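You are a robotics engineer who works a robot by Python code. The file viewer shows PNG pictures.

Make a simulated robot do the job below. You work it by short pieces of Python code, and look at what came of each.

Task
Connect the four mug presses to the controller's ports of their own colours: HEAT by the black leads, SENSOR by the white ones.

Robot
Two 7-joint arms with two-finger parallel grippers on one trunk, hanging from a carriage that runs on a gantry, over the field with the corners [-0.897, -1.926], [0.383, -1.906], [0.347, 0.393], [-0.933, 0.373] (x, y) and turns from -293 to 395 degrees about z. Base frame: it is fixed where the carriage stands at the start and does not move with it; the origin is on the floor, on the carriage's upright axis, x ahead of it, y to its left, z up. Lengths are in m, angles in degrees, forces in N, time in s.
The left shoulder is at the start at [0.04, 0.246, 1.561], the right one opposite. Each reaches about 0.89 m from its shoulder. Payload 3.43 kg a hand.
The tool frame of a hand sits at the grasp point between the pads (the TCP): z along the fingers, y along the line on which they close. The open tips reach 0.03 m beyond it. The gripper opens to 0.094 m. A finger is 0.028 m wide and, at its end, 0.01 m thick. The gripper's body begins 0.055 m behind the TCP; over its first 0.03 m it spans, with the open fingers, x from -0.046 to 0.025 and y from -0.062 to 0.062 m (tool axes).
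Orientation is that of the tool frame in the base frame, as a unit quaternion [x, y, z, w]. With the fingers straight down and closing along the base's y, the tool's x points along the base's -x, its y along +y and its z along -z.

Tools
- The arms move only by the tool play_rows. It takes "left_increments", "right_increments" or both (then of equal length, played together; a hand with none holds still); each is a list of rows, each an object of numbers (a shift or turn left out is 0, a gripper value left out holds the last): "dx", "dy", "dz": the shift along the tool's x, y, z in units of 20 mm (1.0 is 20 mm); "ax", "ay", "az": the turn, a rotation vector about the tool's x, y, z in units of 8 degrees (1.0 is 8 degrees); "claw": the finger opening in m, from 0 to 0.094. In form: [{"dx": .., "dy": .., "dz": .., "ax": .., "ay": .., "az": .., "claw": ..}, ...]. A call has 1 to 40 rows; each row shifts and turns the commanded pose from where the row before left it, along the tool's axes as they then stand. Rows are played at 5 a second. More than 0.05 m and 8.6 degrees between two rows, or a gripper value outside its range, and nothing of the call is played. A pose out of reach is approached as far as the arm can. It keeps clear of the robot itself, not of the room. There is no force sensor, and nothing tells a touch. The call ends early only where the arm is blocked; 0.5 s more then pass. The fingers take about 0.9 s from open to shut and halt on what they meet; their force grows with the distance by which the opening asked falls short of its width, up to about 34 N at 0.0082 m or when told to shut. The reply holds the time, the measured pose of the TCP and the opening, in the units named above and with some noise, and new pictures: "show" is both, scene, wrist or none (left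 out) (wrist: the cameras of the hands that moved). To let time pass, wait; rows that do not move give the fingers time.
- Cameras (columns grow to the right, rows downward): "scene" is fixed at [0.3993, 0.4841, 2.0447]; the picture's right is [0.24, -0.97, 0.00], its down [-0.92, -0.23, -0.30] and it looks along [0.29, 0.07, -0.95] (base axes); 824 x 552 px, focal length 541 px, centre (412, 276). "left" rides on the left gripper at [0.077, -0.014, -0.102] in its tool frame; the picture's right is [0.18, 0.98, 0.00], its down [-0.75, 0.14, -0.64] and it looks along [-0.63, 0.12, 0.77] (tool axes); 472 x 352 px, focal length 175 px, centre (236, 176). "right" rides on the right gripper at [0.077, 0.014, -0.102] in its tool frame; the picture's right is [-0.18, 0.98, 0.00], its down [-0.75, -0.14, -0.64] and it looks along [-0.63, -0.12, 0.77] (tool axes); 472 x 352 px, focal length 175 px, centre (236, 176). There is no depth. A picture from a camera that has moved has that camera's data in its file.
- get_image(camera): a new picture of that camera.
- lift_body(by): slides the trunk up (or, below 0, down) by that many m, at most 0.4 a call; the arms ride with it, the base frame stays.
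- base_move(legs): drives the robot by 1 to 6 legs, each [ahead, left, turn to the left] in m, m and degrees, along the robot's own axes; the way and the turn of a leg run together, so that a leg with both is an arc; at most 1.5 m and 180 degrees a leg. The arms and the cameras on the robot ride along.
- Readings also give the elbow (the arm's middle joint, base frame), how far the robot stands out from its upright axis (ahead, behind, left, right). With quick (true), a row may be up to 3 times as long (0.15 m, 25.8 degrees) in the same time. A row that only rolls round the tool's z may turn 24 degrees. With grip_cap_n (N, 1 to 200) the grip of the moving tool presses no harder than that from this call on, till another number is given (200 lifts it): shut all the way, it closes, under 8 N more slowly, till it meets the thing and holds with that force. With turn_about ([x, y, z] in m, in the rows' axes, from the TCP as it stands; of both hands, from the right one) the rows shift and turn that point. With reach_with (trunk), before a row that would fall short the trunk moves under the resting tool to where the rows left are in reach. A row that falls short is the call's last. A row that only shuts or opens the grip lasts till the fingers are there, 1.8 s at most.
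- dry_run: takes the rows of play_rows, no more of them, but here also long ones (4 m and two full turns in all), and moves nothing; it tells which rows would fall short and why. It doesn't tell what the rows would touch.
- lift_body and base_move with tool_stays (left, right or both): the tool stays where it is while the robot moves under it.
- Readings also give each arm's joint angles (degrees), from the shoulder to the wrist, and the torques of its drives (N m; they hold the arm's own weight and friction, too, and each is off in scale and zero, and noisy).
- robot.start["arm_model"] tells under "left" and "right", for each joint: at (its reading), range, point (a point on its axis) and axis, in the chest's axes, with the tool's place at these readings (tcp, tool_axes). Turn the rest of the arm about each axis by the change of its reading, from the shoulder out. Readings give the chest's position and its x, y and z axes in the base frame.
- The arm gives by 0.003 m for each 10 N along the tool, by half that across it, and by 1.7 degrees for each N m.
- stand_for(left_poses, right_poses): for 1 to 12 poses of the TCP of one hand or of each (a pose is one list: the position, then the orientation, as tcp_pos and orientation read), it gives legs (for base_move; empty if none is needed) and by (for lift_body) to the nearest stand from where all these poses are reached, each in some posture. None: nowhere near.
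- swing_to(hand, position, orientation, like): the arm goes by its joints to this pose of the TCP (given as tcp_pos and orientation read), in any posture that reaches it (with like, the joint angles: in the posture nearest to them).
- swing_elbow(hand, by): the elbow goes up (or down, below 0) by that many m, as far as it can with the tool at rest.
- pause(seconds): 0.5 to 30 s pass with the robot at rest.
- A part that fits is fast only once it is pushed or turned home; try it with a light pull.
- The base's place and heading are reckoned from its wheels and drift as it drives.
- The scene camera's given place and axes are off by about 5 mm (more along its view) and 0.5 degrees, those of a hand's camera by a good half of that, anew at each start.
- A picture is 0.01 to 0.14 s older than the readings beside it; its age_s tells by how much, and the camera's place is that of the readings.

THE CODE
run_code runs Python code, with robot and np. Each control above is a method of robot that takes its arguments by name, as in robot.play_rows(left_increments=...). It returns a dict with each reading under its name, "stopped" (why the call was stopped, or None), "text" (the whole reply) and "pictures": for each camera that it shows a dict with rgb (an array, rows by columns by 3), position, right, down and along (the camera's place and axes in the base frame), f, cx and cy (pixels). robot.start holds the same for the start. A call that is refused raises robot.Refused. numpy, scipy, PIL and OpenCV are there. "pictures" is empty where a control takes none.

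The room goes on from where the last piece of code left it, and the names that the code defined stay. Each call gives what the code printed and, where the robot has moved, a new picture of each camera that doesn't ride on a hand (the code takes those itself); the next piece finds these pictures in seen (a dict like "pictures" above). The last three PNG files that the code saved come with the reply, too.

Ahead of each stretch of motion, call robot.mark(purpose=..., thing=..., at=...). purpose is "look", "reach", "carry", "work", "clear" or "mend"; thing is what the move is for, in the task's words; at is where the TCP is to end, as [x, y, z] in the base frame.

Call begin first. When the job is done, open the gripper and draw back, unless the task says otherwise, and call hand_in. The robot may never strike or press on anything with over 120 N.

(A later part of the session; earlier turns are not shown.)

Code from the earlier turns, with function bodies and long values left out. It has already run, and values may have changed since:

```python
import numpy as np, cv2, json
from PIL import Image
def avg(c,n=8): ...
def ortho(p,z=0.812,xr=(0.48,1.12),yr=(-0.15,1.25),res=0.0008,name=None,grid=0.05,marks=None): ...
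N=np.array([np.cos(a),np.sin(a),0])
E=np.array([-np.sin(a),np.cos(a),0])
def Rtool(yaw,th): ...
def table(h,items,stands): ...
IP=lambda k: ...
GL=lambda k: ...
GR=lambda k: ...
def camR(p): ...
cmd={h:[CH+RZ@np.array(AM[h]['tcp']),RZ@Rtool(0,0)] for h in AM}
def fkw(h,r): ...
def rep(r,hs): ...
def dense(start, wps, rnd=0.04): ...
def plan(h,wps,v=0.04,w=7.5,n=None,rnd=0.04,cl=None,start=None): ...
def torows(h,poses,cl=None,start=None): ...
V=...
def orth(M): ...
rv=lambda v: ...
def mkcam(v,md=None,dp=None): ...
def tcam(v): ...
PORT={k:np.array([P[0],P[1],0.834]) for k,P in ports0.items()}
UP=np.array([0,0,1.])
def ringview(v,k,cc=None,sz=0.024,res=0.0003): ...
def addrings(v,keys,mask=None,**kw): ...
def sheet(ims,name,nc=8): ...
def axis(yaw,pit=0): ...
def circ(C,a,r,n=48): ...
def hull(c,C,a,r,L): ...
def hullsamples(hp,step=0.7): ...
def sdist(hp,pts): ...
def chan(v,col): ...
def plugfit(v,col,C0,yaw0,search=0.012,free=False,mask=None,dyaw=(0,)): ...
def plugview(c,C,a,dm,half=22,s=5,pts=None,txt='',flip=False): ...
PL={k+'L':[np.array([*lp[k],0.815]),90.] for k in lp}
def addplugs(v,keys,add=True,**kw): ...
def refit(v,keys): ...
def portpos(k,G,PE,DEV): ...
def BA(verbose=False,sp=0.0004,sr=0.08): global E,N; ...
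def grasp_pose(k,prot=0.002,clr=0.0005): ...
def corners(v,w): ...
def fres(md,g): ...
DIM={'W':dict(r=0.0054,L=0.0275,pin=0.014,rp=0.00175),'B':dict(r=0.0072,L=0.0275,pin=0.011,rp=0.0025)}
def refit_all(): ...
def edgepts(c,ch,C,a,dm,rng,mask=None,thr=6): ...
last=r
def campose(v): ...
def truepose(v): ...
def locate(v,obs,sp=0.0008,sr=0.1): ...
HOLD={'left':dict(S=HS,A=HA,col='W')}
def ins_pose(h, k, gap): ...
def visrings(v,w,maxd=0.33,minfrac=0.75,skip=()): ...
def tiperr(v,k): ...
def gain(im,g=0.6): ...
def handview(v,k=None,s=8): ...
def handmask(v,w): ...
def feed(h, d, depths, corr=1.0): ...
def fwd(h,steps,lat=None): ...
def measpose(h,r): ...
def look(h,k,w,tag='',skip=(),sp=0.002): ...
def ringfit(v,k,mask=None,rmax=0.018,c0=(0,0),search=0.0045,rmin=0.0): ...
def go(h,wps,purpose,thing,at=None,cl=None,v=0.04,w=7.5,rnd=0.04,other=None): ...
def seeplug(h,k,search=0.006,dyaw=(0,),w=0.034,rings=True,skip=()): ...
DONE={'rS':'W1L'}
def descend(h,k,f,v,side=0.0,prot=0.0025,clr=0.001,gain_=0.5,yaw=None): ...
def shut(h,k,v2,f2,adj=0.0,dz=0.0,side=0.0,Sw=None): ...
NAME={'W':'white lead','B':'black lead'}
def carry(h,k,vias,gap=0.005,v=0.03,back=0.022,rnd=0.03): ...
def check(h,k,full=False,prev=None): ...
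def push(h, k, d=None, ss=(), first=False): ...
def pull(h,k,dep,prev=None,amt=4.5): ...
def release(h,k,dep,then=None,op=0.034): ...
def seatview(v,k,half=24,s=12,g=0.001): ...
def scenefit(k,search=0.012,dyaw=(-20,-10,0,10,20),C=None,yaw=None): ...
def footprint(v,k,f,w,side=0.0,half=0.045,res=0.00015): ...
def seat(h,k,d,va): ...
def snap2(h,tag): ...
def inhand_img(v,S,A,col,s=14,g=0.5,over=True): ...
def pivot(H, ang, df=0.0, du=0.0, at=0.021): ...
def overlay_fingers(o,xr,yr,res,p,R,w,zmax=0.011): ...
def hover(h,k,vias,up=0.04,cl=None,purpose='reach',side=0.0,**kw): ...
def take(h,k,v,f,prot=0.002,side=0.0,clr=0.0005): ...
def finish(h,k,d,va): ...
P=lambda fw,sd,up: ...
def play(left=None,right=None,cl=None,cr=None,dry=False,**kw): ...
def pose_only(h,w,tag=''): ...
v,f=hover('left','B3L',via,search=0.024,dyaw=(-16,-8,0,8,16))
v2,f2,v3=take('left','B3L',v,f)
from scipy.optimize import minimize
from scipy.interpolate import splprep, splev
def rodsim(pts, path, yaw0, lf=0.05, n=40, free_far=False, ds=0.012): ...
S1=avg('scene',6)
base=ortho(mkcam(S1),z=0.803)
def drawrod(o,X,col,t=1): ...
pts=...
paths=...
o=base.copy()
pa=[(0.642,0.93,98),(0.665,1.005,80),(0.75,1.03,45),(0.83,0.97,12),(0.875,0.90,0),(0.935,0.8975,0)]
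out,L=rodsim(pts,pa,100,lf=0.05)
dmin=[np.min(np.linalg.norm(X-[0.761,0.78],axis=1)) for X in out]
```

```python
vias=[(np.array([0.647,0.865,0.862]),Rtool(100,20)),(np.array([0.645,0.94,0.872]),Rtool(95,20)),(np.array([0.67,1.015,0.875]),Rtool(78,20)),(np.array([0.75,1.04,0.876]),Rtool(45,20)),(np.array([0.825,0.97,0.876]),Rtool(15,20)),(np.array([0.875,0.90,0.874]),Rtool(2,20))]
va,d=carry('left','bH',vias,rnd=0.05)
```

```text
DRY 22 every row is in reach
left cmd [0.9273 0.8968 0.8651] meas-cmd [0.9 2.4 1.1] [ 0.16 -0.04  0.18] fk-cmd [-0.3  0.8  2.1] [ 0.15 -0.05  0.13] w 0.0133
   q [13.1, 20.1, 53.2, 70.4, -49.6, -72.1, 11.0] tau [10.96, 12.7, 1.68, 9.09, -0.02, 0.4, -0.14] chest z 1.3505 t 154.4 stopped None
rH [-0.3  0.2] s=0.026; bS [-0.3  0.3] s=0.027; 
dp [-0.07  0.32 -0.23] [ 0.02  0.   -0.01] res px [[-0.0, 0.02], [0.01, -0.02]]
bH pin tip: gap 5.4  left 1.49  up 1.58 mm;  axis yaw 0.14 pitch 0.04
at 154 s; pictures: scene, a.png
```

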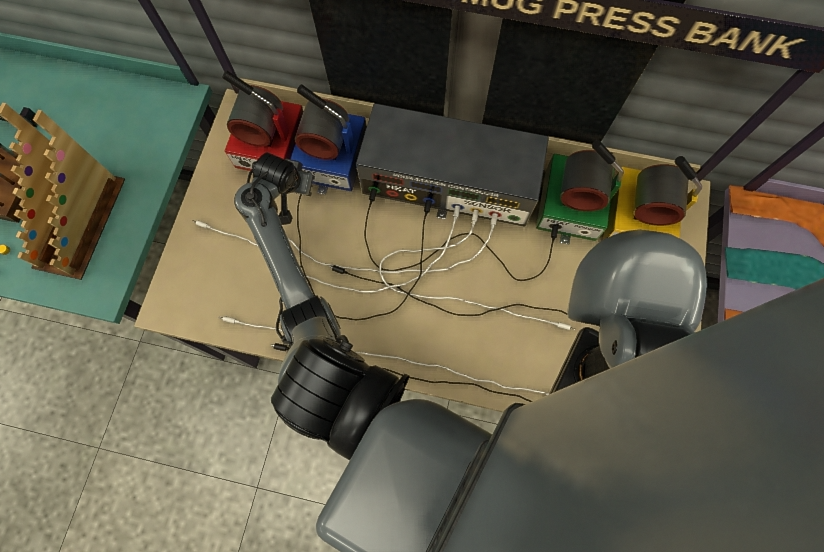

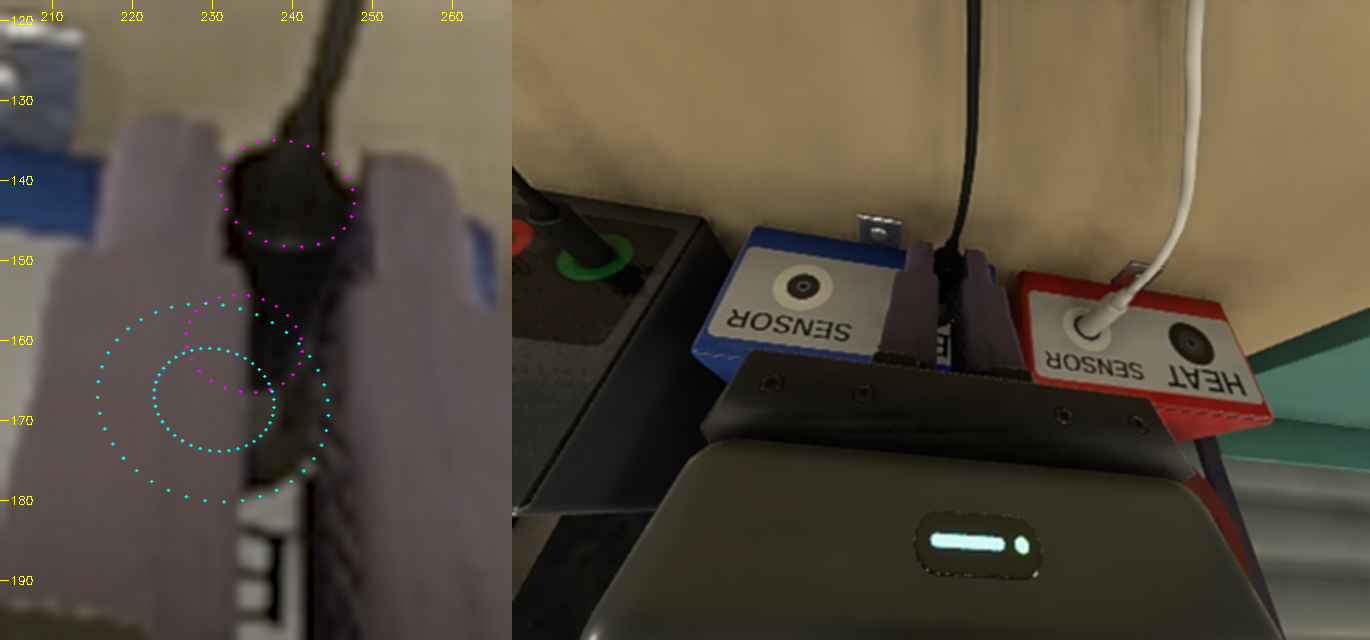

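```python
ve,dep,ok=finish('left','bH',d,va)
print(dep,ok)
if ok: v=release('left','bH',dep)
S1=avg('scene',6); S1['h']='scene'
ortho(mkcam(S1),z=0.803,name='b.png')
print(DONE)
```

```text
left cmd [0.9378 0.8955 0.8638] meas-cmd [-1.3  0.9  0.3] [0.06 0.21 0.05] fk-cmd [-1.5  1.   1.5] [0.13 0.16 0.07] w 0.0133
   q [13.9, 21.2, 51.3, 68.3, -47.9, -71.3, 10.7] tau [13.53, 13.05, 1.06, 8.43, 0.26, 1.05, -0.14] chest z 1.3503 t 155.5 stopped None
rH [-1.2 -1.1] s=0.026; bS [-1.5 -0.9] s=0.024; 
dp [0.14 1.46 0.85] [ 0.03 -0.   -0.01] res px [[0.0, 0.03], [0.01, -0.01]]
bH pin tip: gap -2.7  left -0.01  up -0.21 mm;  axis yaw 0.05 pitch -0.18
left cmd [0.9523 0.8957 0.8658] meas-cmd [-8.3  1.8 -0.3] [-0.04  1.13 -0.08] fk-cmd [-6.5  0.9  1.2] [ 0.1   0.96 -0.02] w 0.0133
   q [15.4, 22.5, 49.7, 65.9, -46.7, -71.6, 10.4] tau [19.29, 12.47, 0.18, 9.55, 0.64, 3.77, -0.18] chest z 1.3505 t 156.5 stopped None
rH [-1.3  0.1] s=0.021; bS [-0.5  0.3] s=0.029; 
dp [-0.49  0.66  0.13] [ 0.02  0.   -0.01] res px [[0.0, 0.02], [0.0, -0.02]]
bH pin tip: gap -9.2  left 0.08  up -0.07 mm;  axis yaw -0.06 pitch -1.04
left cmd [0.9375 0.8955 0.8626] meas-cmd [5.2 1.8 3.1] [ 0.14 -0.6   0.29] fk-cmd [2.  0.5 1. ] [ 0.17 -0.58  0.28] w 0.0133
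   q [13.7, 21.3, 50.7, 68.1, -47.0, -70.1, 10.6] tau [9.03, 11.4, 0.95, 7.48, -0.58, -0.64, -0.22] chest z 1.3498 t 157.4 stopped None
rH [-0.2  0.8] s=0.018; bS [-0.4  1.1] s=0.033; 
dp [ 0.05  0.43 -1.03] [ 0.04  0.   -0.03] res px [[-0.01, 0.04], [0.01, -0.04]]
bH pin tip: gap -9.2  left -0.08  up -0.02 mm;  axis yaw 0.26 pitch 0.59
depth before 9.2 under pull 9.2
9.211491853379586 True
left cmd [0.912  0.8951 0.8935] meas-cmd [ 2.1 -1.1  1.4] [ 0.11 -0.26 -0.18] fk-cmd [-0.1 -1.3  1.3] [ 0.08 -0.18 -0.2 ] w 0.034
   q [15.3, 16.4, 60.0, 77.0, -57.7, -79.3, 12.7] tau [11.94, 11.85, 0.67, 8.41, -0.06, 0.31, -0.09] chest z 1.3509 t 159.2 stopped None
dp [ 0.04  0.85 -0.37] [ 0.05  0.   -0.  ] res px [[0.01, 0.05], [-0.01, -0.01], [0.03, -0.04]]
{'rS': 'W1L', 'cHg': 'B1L', 'cSr': 'W1R', 'gH': 'B1R', 'cSy': 'W3L', 'cSb': 'W2R', 'cHb': 'B3R', 'bH': 'B3L'}
at 159 s; pictures: scene, a.png, c.png, b.png
```

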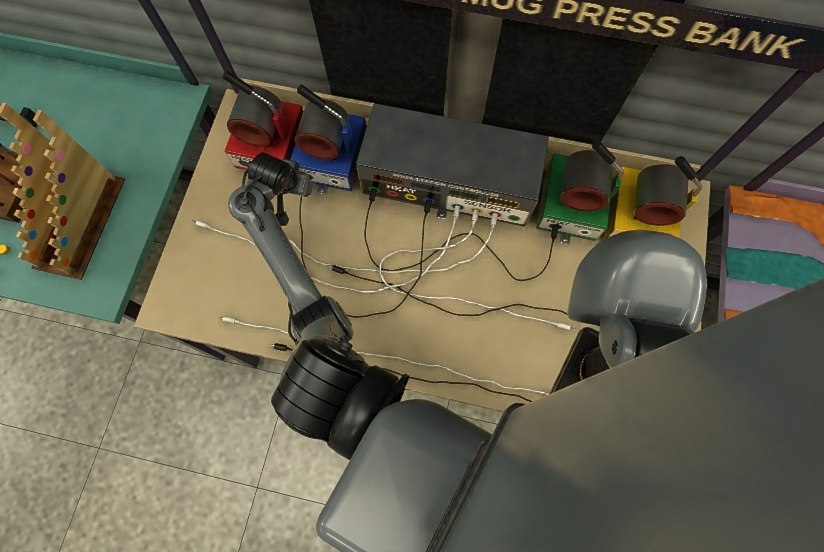

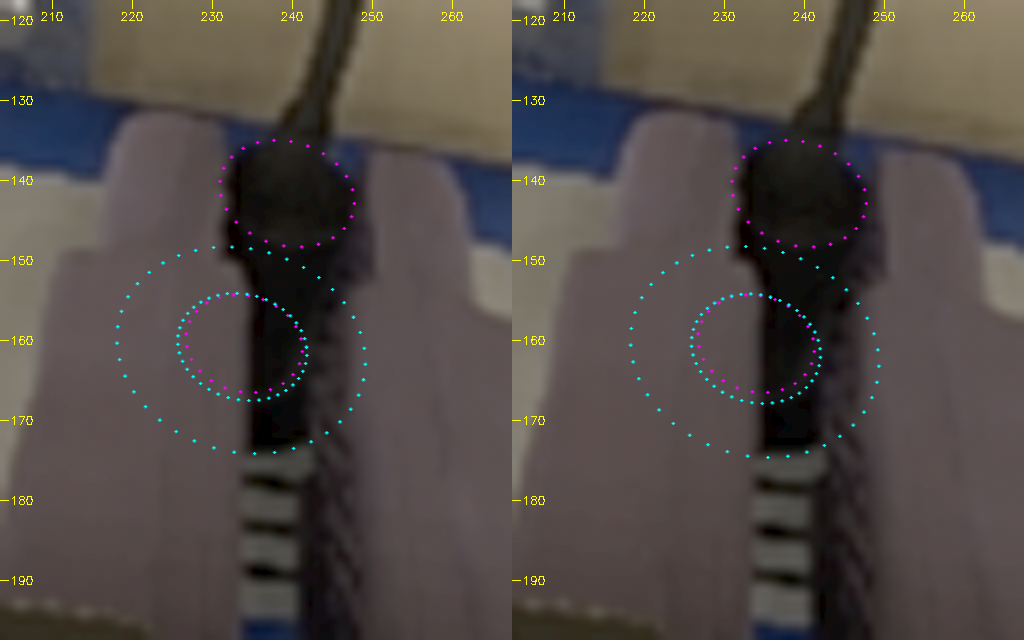

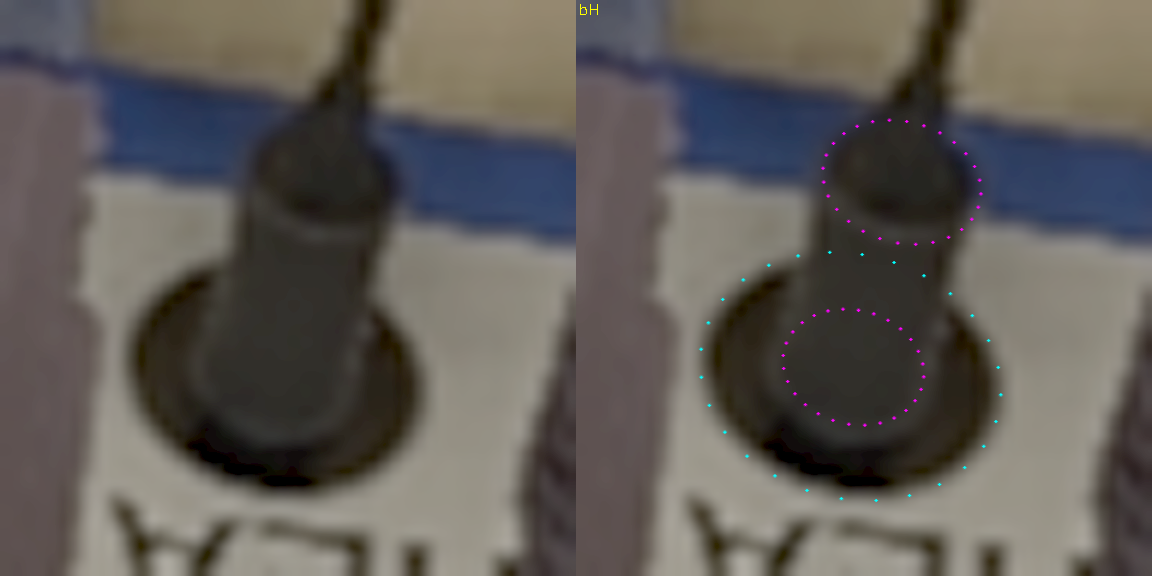

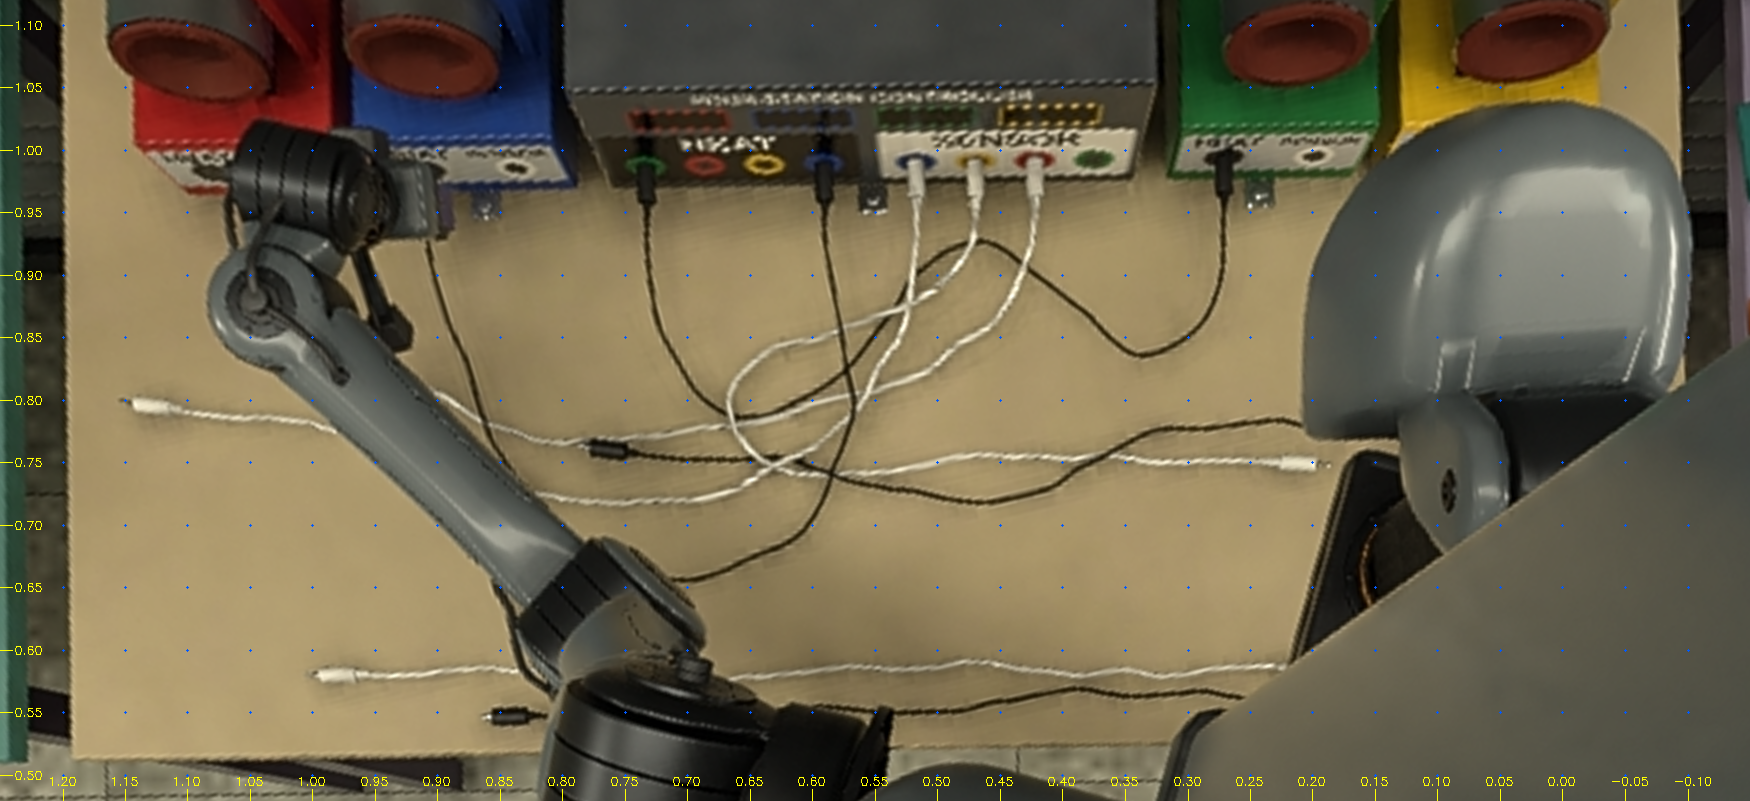

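```python
vr=snap2('right','park')
o=ortho(mkcam(vr),z=0.805,xr=(0.5,1.0),yr=(-0.15,0.45),res=0.0007,marks=[PL['B2R'][0]])
Image.fromarray(o).save('b.png')
Image.fromarray(cv2.resize(vr['rgb'],(1180,880),interpolation=cv2.INTER_CUBIC)).save('a.png')
print(cmd['right'][0], last['right_joint_angles'] if 'right_joint_angles' in last else [k for k in last if k.startswith('right')])
```

```text
[ 0.69  -0.14   0.985] ['right_tcp_pos', 'right_orientation', 'right_grip_width', 'right_joint angles', 'right_joint torques', 'right_elbow']
at 159 s; pictures: b.png, a.png
```

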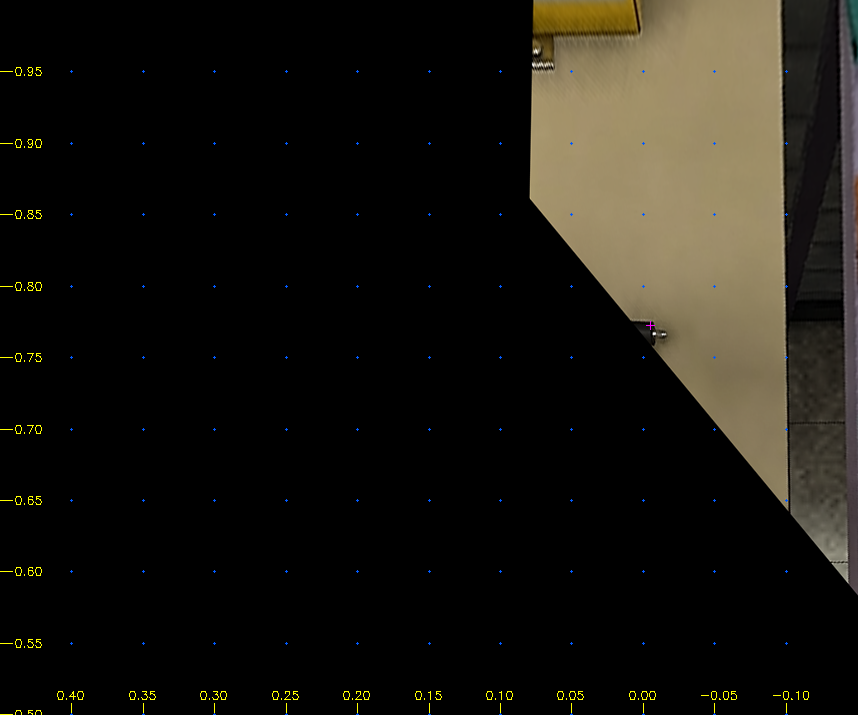

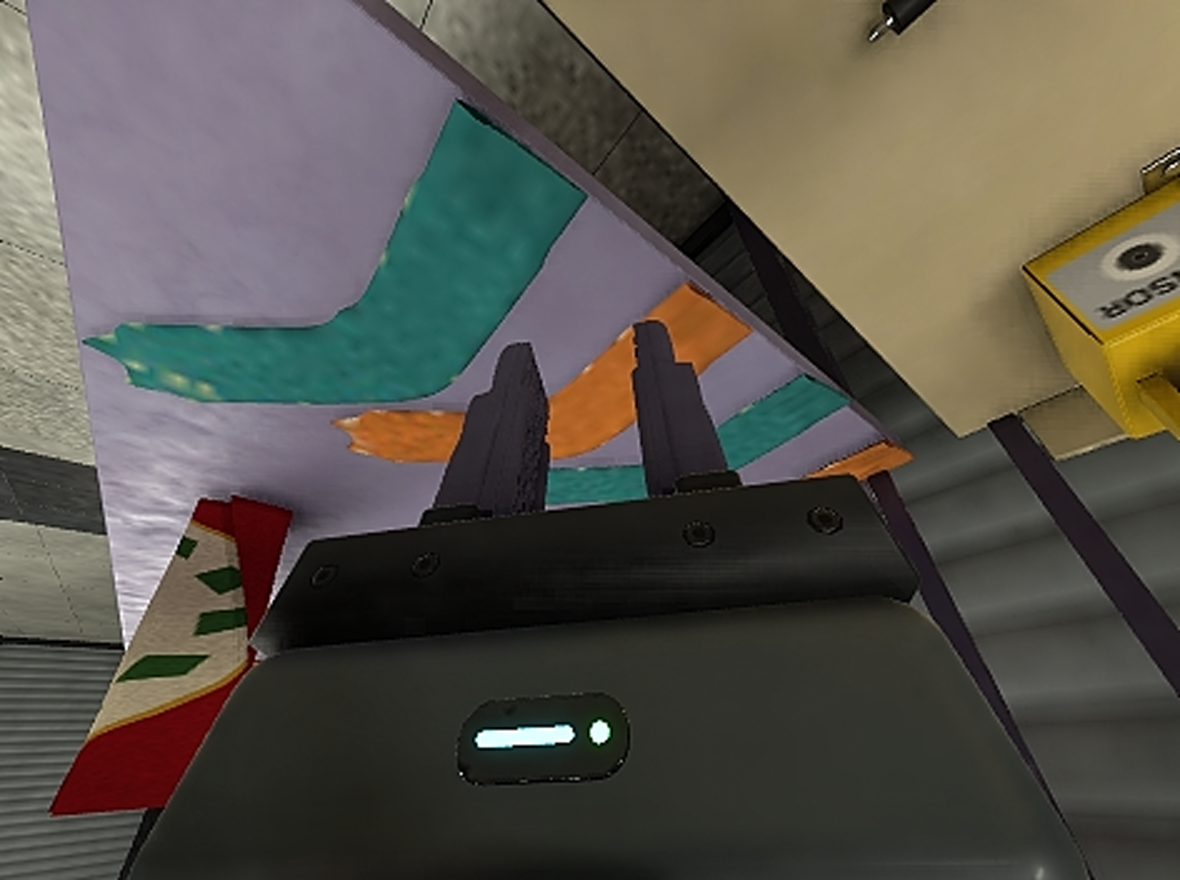

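```python
PL['B2R']=[np.array([0.7675,0.007,0.807]),-92.0]
via=[(np.array([0.745,-0.02,0.925]),Rtool(-80,19))]
v,f=hover('right','B2R',via,search=0.008,dyaw=(-8,0,8))
```

```text
DRY 9 every row is in reach
right cmd [0.7682 0.0268 0.8733] meas-cmd [0.2 0.7 0.4] [-0.19 -0.19 -0.02] fk-cmd [-0.8 -0.4  1.3] [-0.12 -0.23 -0.04] w 0.0336
   q [16.0, 12.9, -22.6, 87.8, -13.3, -100.2, 108.6] tau [14.42, 0.69, 3.3, 8.4, 0.21, -0.09, -0.12] chest z 1.3513 t 161.5 stopped None
B2R was [0.7675 0.007  0.807 ] -92.0 now [0.7666 0.0053 0.8068] -92.2 rms 0.31 n 84
true-cmd [-0.9 -0.4  1.1] tip clearance 41.6
at 161 s; pictures: scene, a.png, b.png
```

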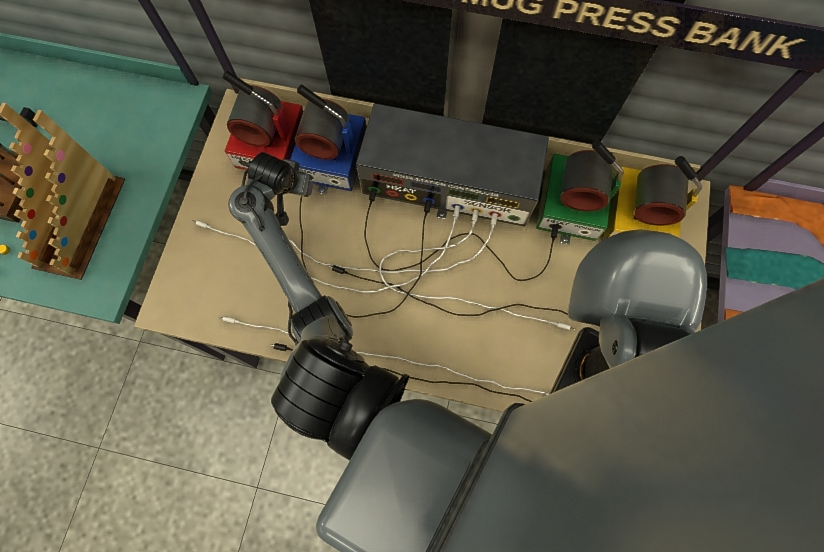

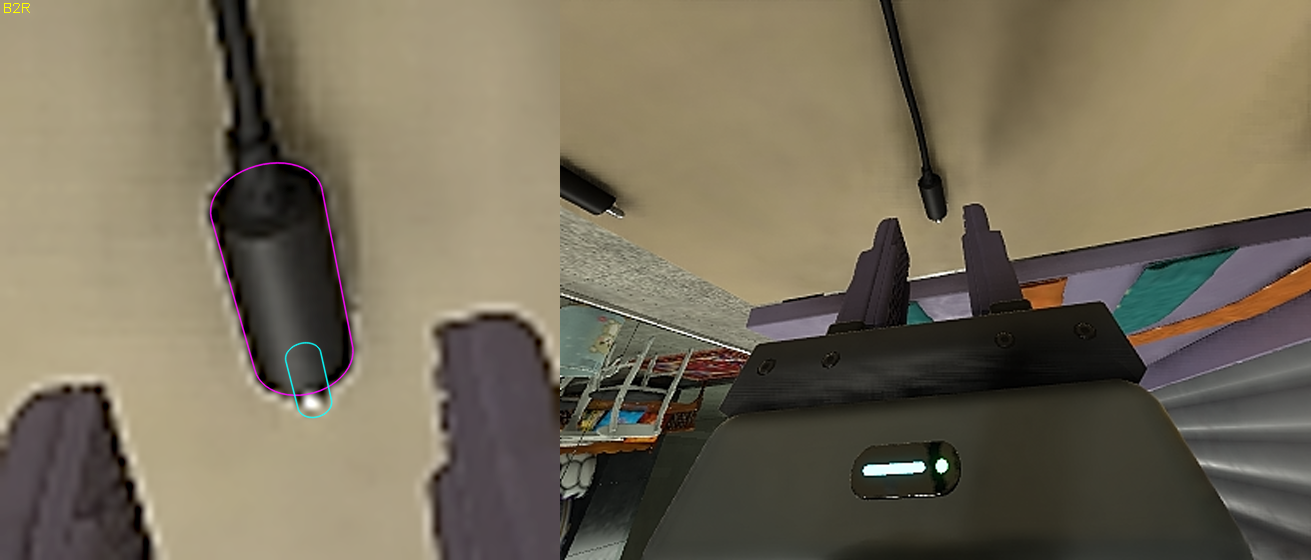

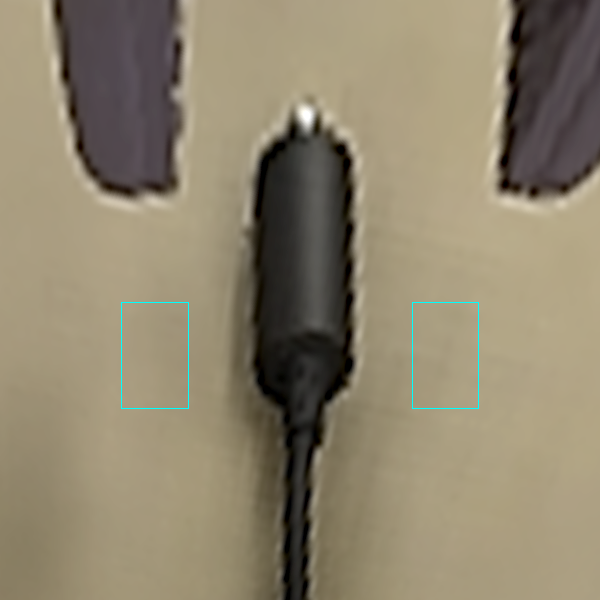

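```python
v2,f2,v3=take('right','B2R',v,f)
print(v3 is not None, last['right_grip_width'])
```

```text
right cmd [0.7678 0.0174 0.8326] meas-cmd [0.6 0.4 1.7] [-0.03 -0.    0.32] fk-cmd [-1.  -0.5  0.7] [-0.01  0.02  0.31] w 0.034
   q [16.4, 13.9, -24.6, 81.2, -12.2, -93.6, 109.1] tau [13.2, 1.11, 3.84, 8.13, 0.31, 0.09, -0.11] chest z 1.3514 t 162.7 stopped None
B2R was [0.7666 0.0053 0.8068] -92.2 now [0.7663 0.0052 0.8068] -92.1 rms 0.36 n 93
true-cmd [-1.  -0.5  0.9] tip clearance 0.8
protrusion 1.9 side -0.1
low minus hover along axis 0.1
right cmd [0.7678 0.0174 0.8319] meas-cmd [2.2 1.  0.6] [-0.03 -0.    0.32] fk-cmd [-0.6  0.3  0.8] [0.03 0.09 0.27] w 0.0132
   q [16.5, 13.8, -24.7, 81.0, -12.1, -93.6, 109.1] tau [14.05, 1.6, 2.74, 7.23, 0.37, 0.1, 0.01] chest z 1.3513 t 163.6 stopped None
shoulder in tool [-0.0157  0.      0.0332] lean 20.00 protrusion 2.7 clearance -0.1
True 0.0132
at 164 s; pictures: scene, a.png, b.png
```

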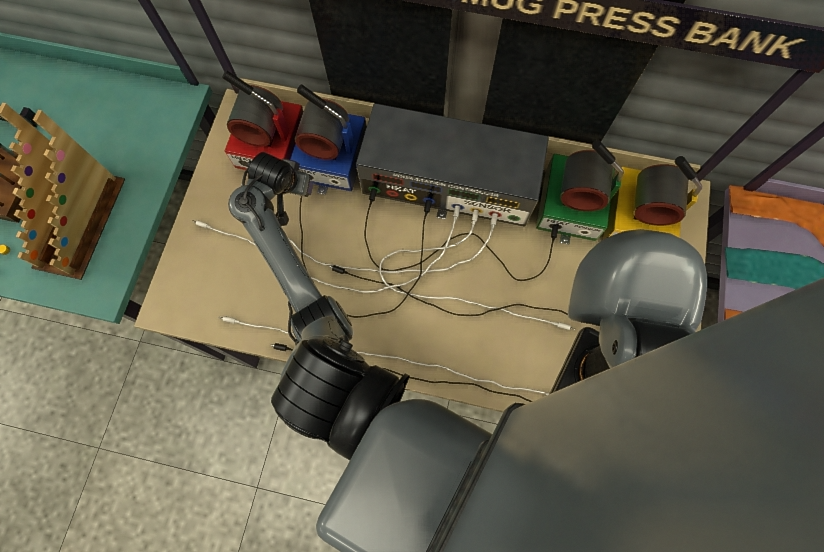

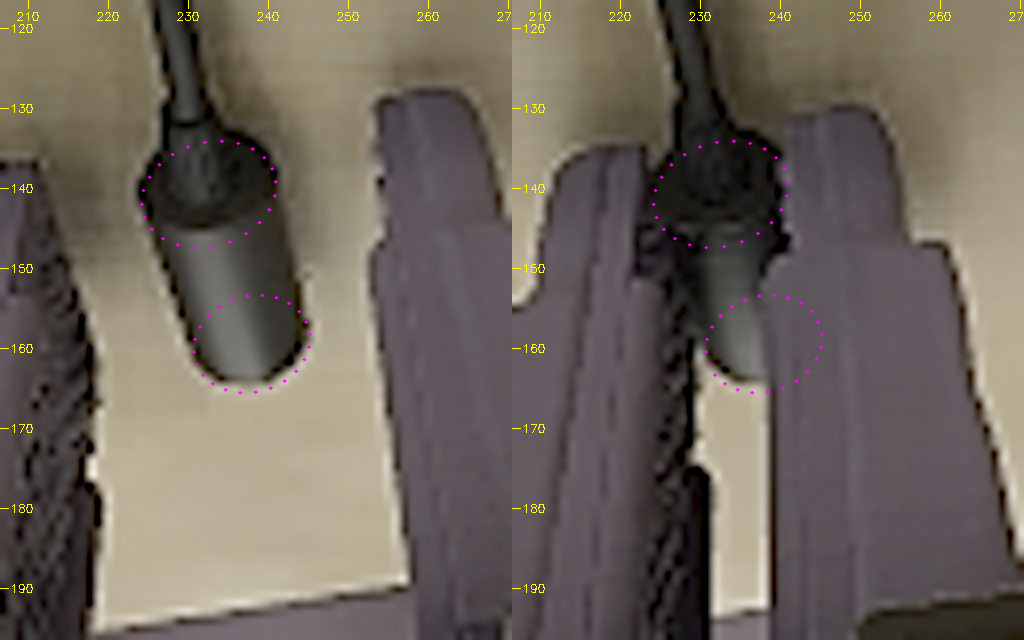

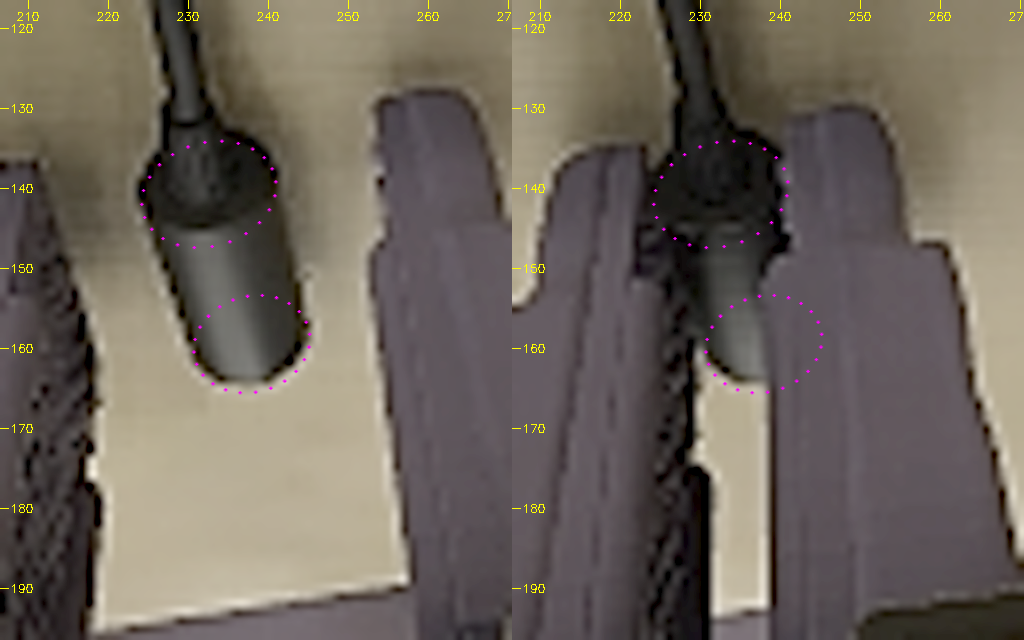

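```python
H=HOLD['right']; Rr=cmd['right'][1]; H['S']=H['S']-H['A']*0.001-Rr.T@UP*0.0004; print(H)
S1=avg('scene',6); S1['h']='scene'; base=ortho(mkcam(S1),z=0.803)
pts=[(0.752,0.64),(0.745,0.60),(0.729,0.55),(0.718,0.47),(0.732,0.40),(0.76,0.36),(0.777,0.32),(0.78,0.27),(0.78,0.21),(0.776,0.12),(0.768,0.05),(0.767,0.028)]
o=base.copy()
for pa,c in zip([[(0.82,0.04,-55),(0.875,0.10,-10),(0.90,0.112,0),(0.935,0.1125,0)],[(0.83,0.035,-60),(0.885,0.085,-20),(0.905,0.112,0),(0.935,0.1125,0)]],[(255,0,0),(0,0,255)]):
    out,L=rodsim(pts,pa,-92,lf=0.05)
    for X in out[::4]: drawrod(o,X,c)
    drawrod(o,out[-1],c,2)
Image.fromarray(o[:,700:]).save('b.png')
```

```text
{'S': array([-0.0146,  0.    ,  0.0333]), 'A': array([-0.9397,  0.    ,  0.3421]), 'col': 'B', 'key': 'B2R'}
at 164 s; pictures: b.png
```

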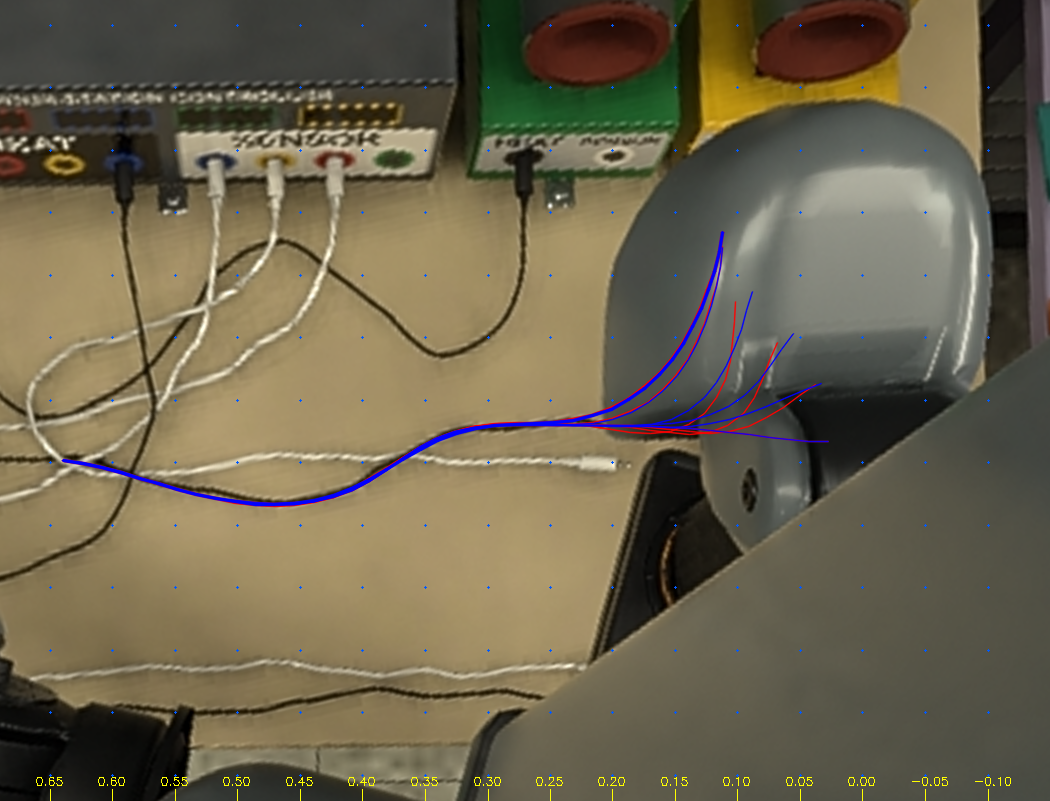

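```python
vias=[(np.array([0.772,0.018,0.858]),Rtool(-90,20)),(np.array([0.83,0.033,0.872]),Rtool(-60,20)),(np.array([0.882,0.085,0.873]),Rtool(-18,20))]
va,d=carry('right','yH',vias,rnd=0.04)
```

```text
DRY 16 every row is in reach
right cmd [0.9399 0.1116 0.865 ] meas-cmd [1.4 3.2 0.7] [ 0.07 -0.14  0.05] fk-cmd [-0.8  1.1 -0.1] [ 0.11 -0.06  0.08] w 0.0132
   q [41.4, 6.9, -32.1, 51.7, -43.4, -56.8, 52.2] tau [22.34, -1.75, 4.07, 7.69, 0.55, 0.24, -0.07] chest z 1.351 t 167.3 stopped None
gS [-0.2  0.4] s=0.069; yS [0.1 0.4] s=0.046; 
dp [-0.27  0.03 -0.18] [0. 0. 0.] res px [[0.0, -0.0], [-0.0, -0.0]]
yH pin tip: gap 5.8  left 1.60  up 0.04 mm;  axis yaw 0.06 pitch 0.10
at 167 s; pictures: scene, a.png
```

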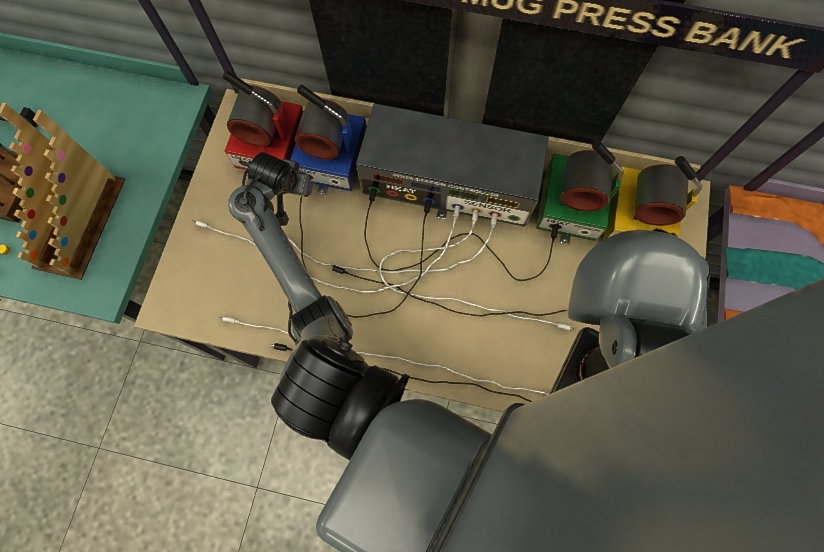

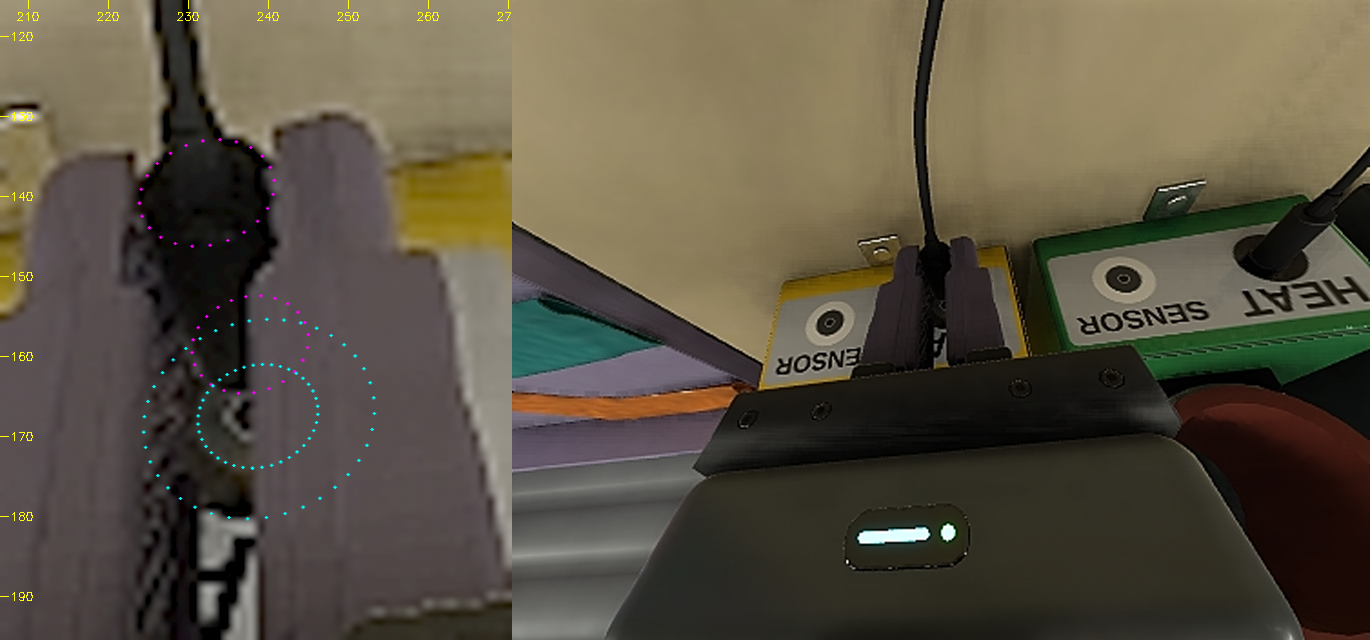

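```python
ve,dep,ok=finish('right','yH',d,va)
print(dep,ok)
if ok: v=release('right','yH',dep)
S1=avg('scene',6); S1['h']='scene'
ortho(mkcam(S1),z=0.803,name='b.png')
print(DONE)
```

```text
right cmd [0.9507 0.1101 0.8652] meas-cmd [-1.3  2.6 -0.4] [0.16 0.19 0.18] fk-cmd [-1.   0.6  0.1] [ 0.22 -0.    0.19] w 0.0132
   q [43.6, 5.8, -32.3, 47.6, -42.3, -55.4, 50.5] tau [23.52, -0.49, 4.13, 7.76, 1.45, 0.37, -0.03] chest z 1.3504 t 168.3 stopped None
gS [ 0.3 -0. ] s=0.077; yS [-0.1  0.1] s=0.063; 
dp [ 0.29 -0.09 -0.23] [ 0.01  0.   -0.01] res px [[-0.0, 0.02], [0.0, -0.02]]
yH pin tip: gap -3.2  left 0.11  up -0.44 mm;  axis yaw 0.18 pitch -0.09
right cmd [0.9652 0.1104 0.8672] meas-cmd [-9.   1.6 -2.1] [0.22 1.01 0.43] fk-cmd [-5.9  0.1 -0.9] [0.17 0.98 0.43] w 0.0132
   q [46.4, 4.0, -32.1, 42.1, -41.5, -54.6, 48.4] tau [28.44, -0.25, 5.37, 9.6, 3.32, 1.67, 0.05] chest z 1.3504 t 169.4 stopped None
gS [-0.3  0.1] s=0.073; yS [-0.9  0. ] s=0.060; 
dp [ 0.49  0.55 -0.45] [-0.01 -0.    0.01] res px [[-0.01, -0.02], [0.01, 0.02]]
yH pin tip: gap -9.8  left 0.10  up -0.90 mm;  axis yaw 0.44 pitch -0.99
right cmd [0.951  0.1101 0.864 ] meas-cmd [5.5 2.2 0.5] [ 0.39 -0.5   0.22] fk-cmd [2.1 1.  1.2] [ 0.24 -0.43  0.08] w 0.0132
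   q [43.9, 5.5, -32.6, 46.7, -41.1, -54.7, 49.7] tau [20.62, 0.31, 3.53, 7.59, 0.0, -0.67, -0.09] chest z 1.3515 t 170.3 stopped None
gS [-0.7  0.9] s=0.080; yS [0.  0.7] s=0.078; 
dp [-0.56  0.3  -0.36] [-0.03  0.    0.02] res px [[-0.0, -0.04], [0.0, 0.04]]
yH pin tip: gap -9.7  left 0.03  up -0.52 mm;  axis yaw 0.17 pitch 0.47
depth before 9.8 under pull 9.7
9.784118635004742 True
right cmd [0.9255 0.1097 0.8949] meas-cmd [ 1.   1.  -0.1] [0.18 0.08 0.07] fk-cmd [-0.7 -0.6 -0.6] [ 0.09 -0.02  0.1 ] w 0.0342
   q [39.3, 8.6, -28.2, 60.2, -52.1, -62.0, 58.5] tau [21.71, -1.33, 4.6, 8.36, 0.53, 0.15, -0.1] chest z 1.3509 t 172.0 stopped None
dp [ 0.14 -0.35 -0.06] [-0. -0. -0.] res px [[-0.01, 0.0]]
{'rS': 'W1L', 'cHg': 'B1L', 'cSr': 'W1R', 'gH': 'B1R', 'cSy': 'W3L', 'cSb': 'W2R', 'cHb': 'B3R', 'bH': 'B3L', 'yH': 'B2R'}
at 172 s; pictures: scene, a.png, c.png, b.png
```

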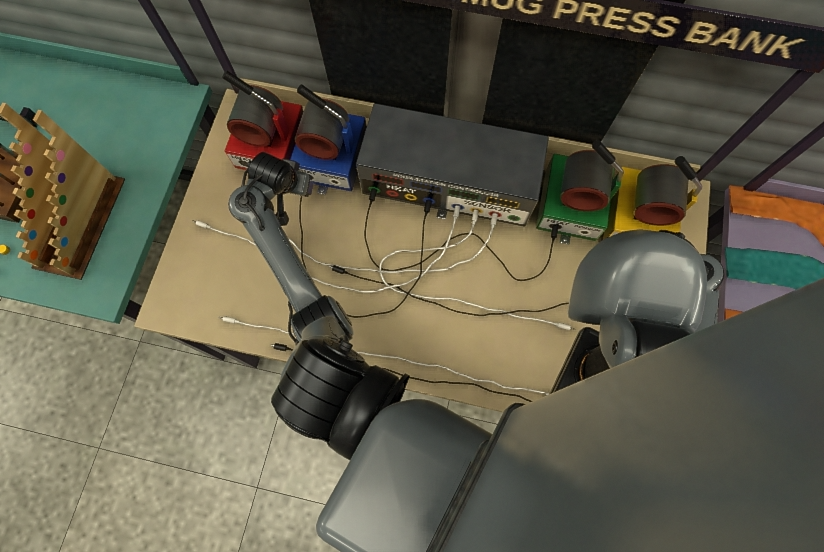

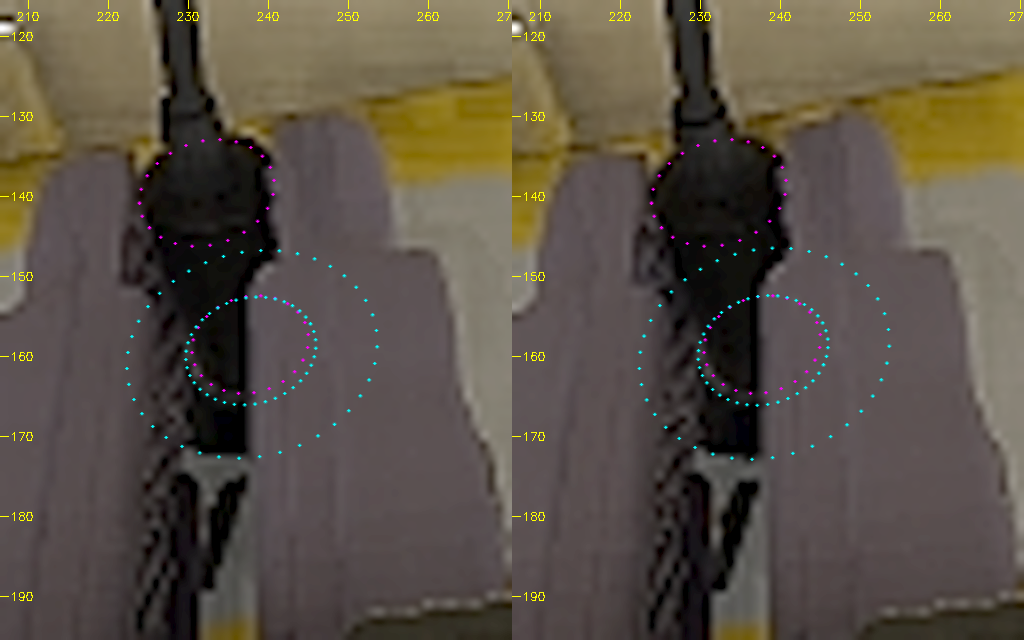

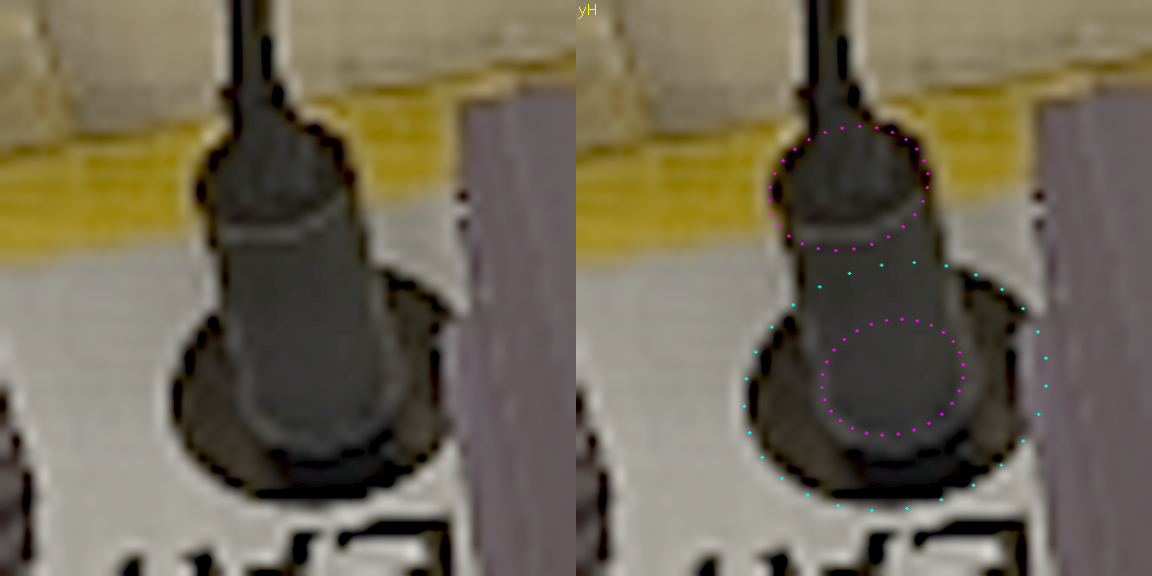

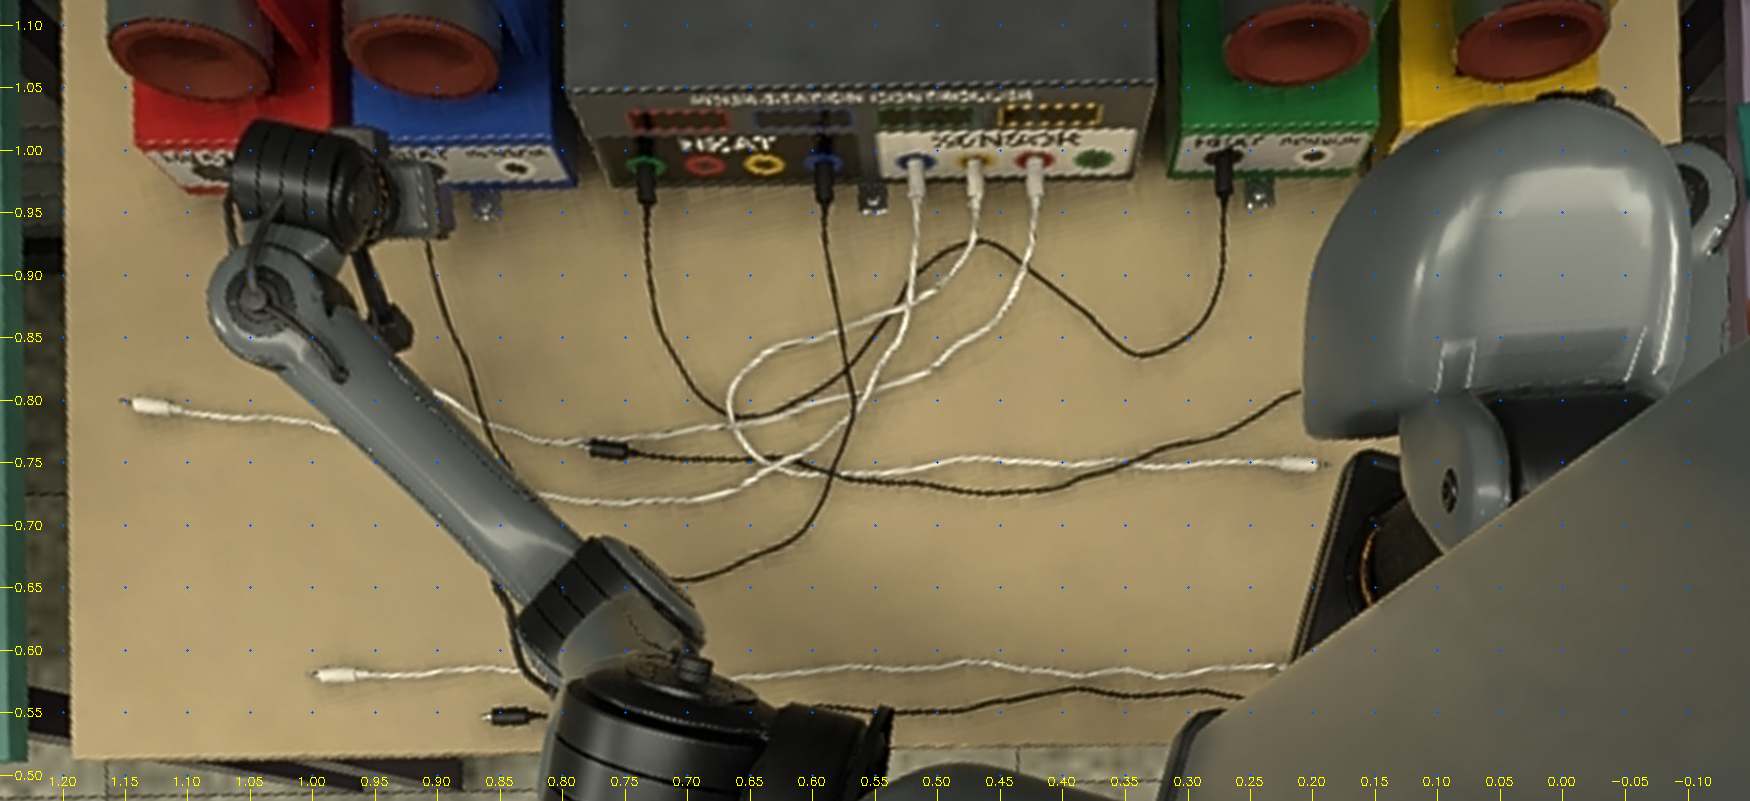

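```python
import copy
def plugmask(v,k,col,m=None,grow=2.0):
    c=mkcam(v); dm=DIM[col]; mk=np.zeros(v['rgb'].shape[:2],np.uint8)
    hp=hull(c,PORT[k]-N*(0.001+(dm['L']+0.012)/2),N,dm['r']+0.0015,dm['L']+0.012)
    cv2.fillPoly(mk,[hp.round().astype(np.int32)],1); mk=cv2.dilate(mk,np.ones((3,3),np.uint8))
    return (mk==0) if m is None else (m&(mk==0))
def ringfit_p(v,k,m):
    return ringfit(v,k,plugmask(v,k,DONE[k][0],m),rmax=0.0185,rmin=0.010,search=0.003)
ims=[]
for vv in V:
    if vv.get('tag','').endswith('done'):
        k=vv['tag'].split()[0]
        if DONE[k][0]!='B': continue
        u=dict(vv); m=handmask(u,0.034); o=ringfit_p(u,k,m); print(k,vv['h'],(o[1]*1e3).round(2),round(o[2],3))
        u['fk']=truepose(u); u['dp']=np.r_[-(o[1][0]*E+o[1][1]*UP),0,0,0]
        ims.append(seatview(u,k,s=8)[:,384:]); ims.append(seatview(u,k,s=8)[:,:384])
Image.fromarray(np.vstack([np.hstack(ims[0::2]),np.hstack(ims[1::2])])).save('b.png')
```

```text
cHg left [0.2  0.25] 0.098
gH right [-0.32  0.23] 0.111
cHb left [0.16 0.46] 0.207
bH left [ 0.12 -0.32] 0.035
yH right [ 0.12 -0.03] 0.133
at 172 s; pictures: b.png
```

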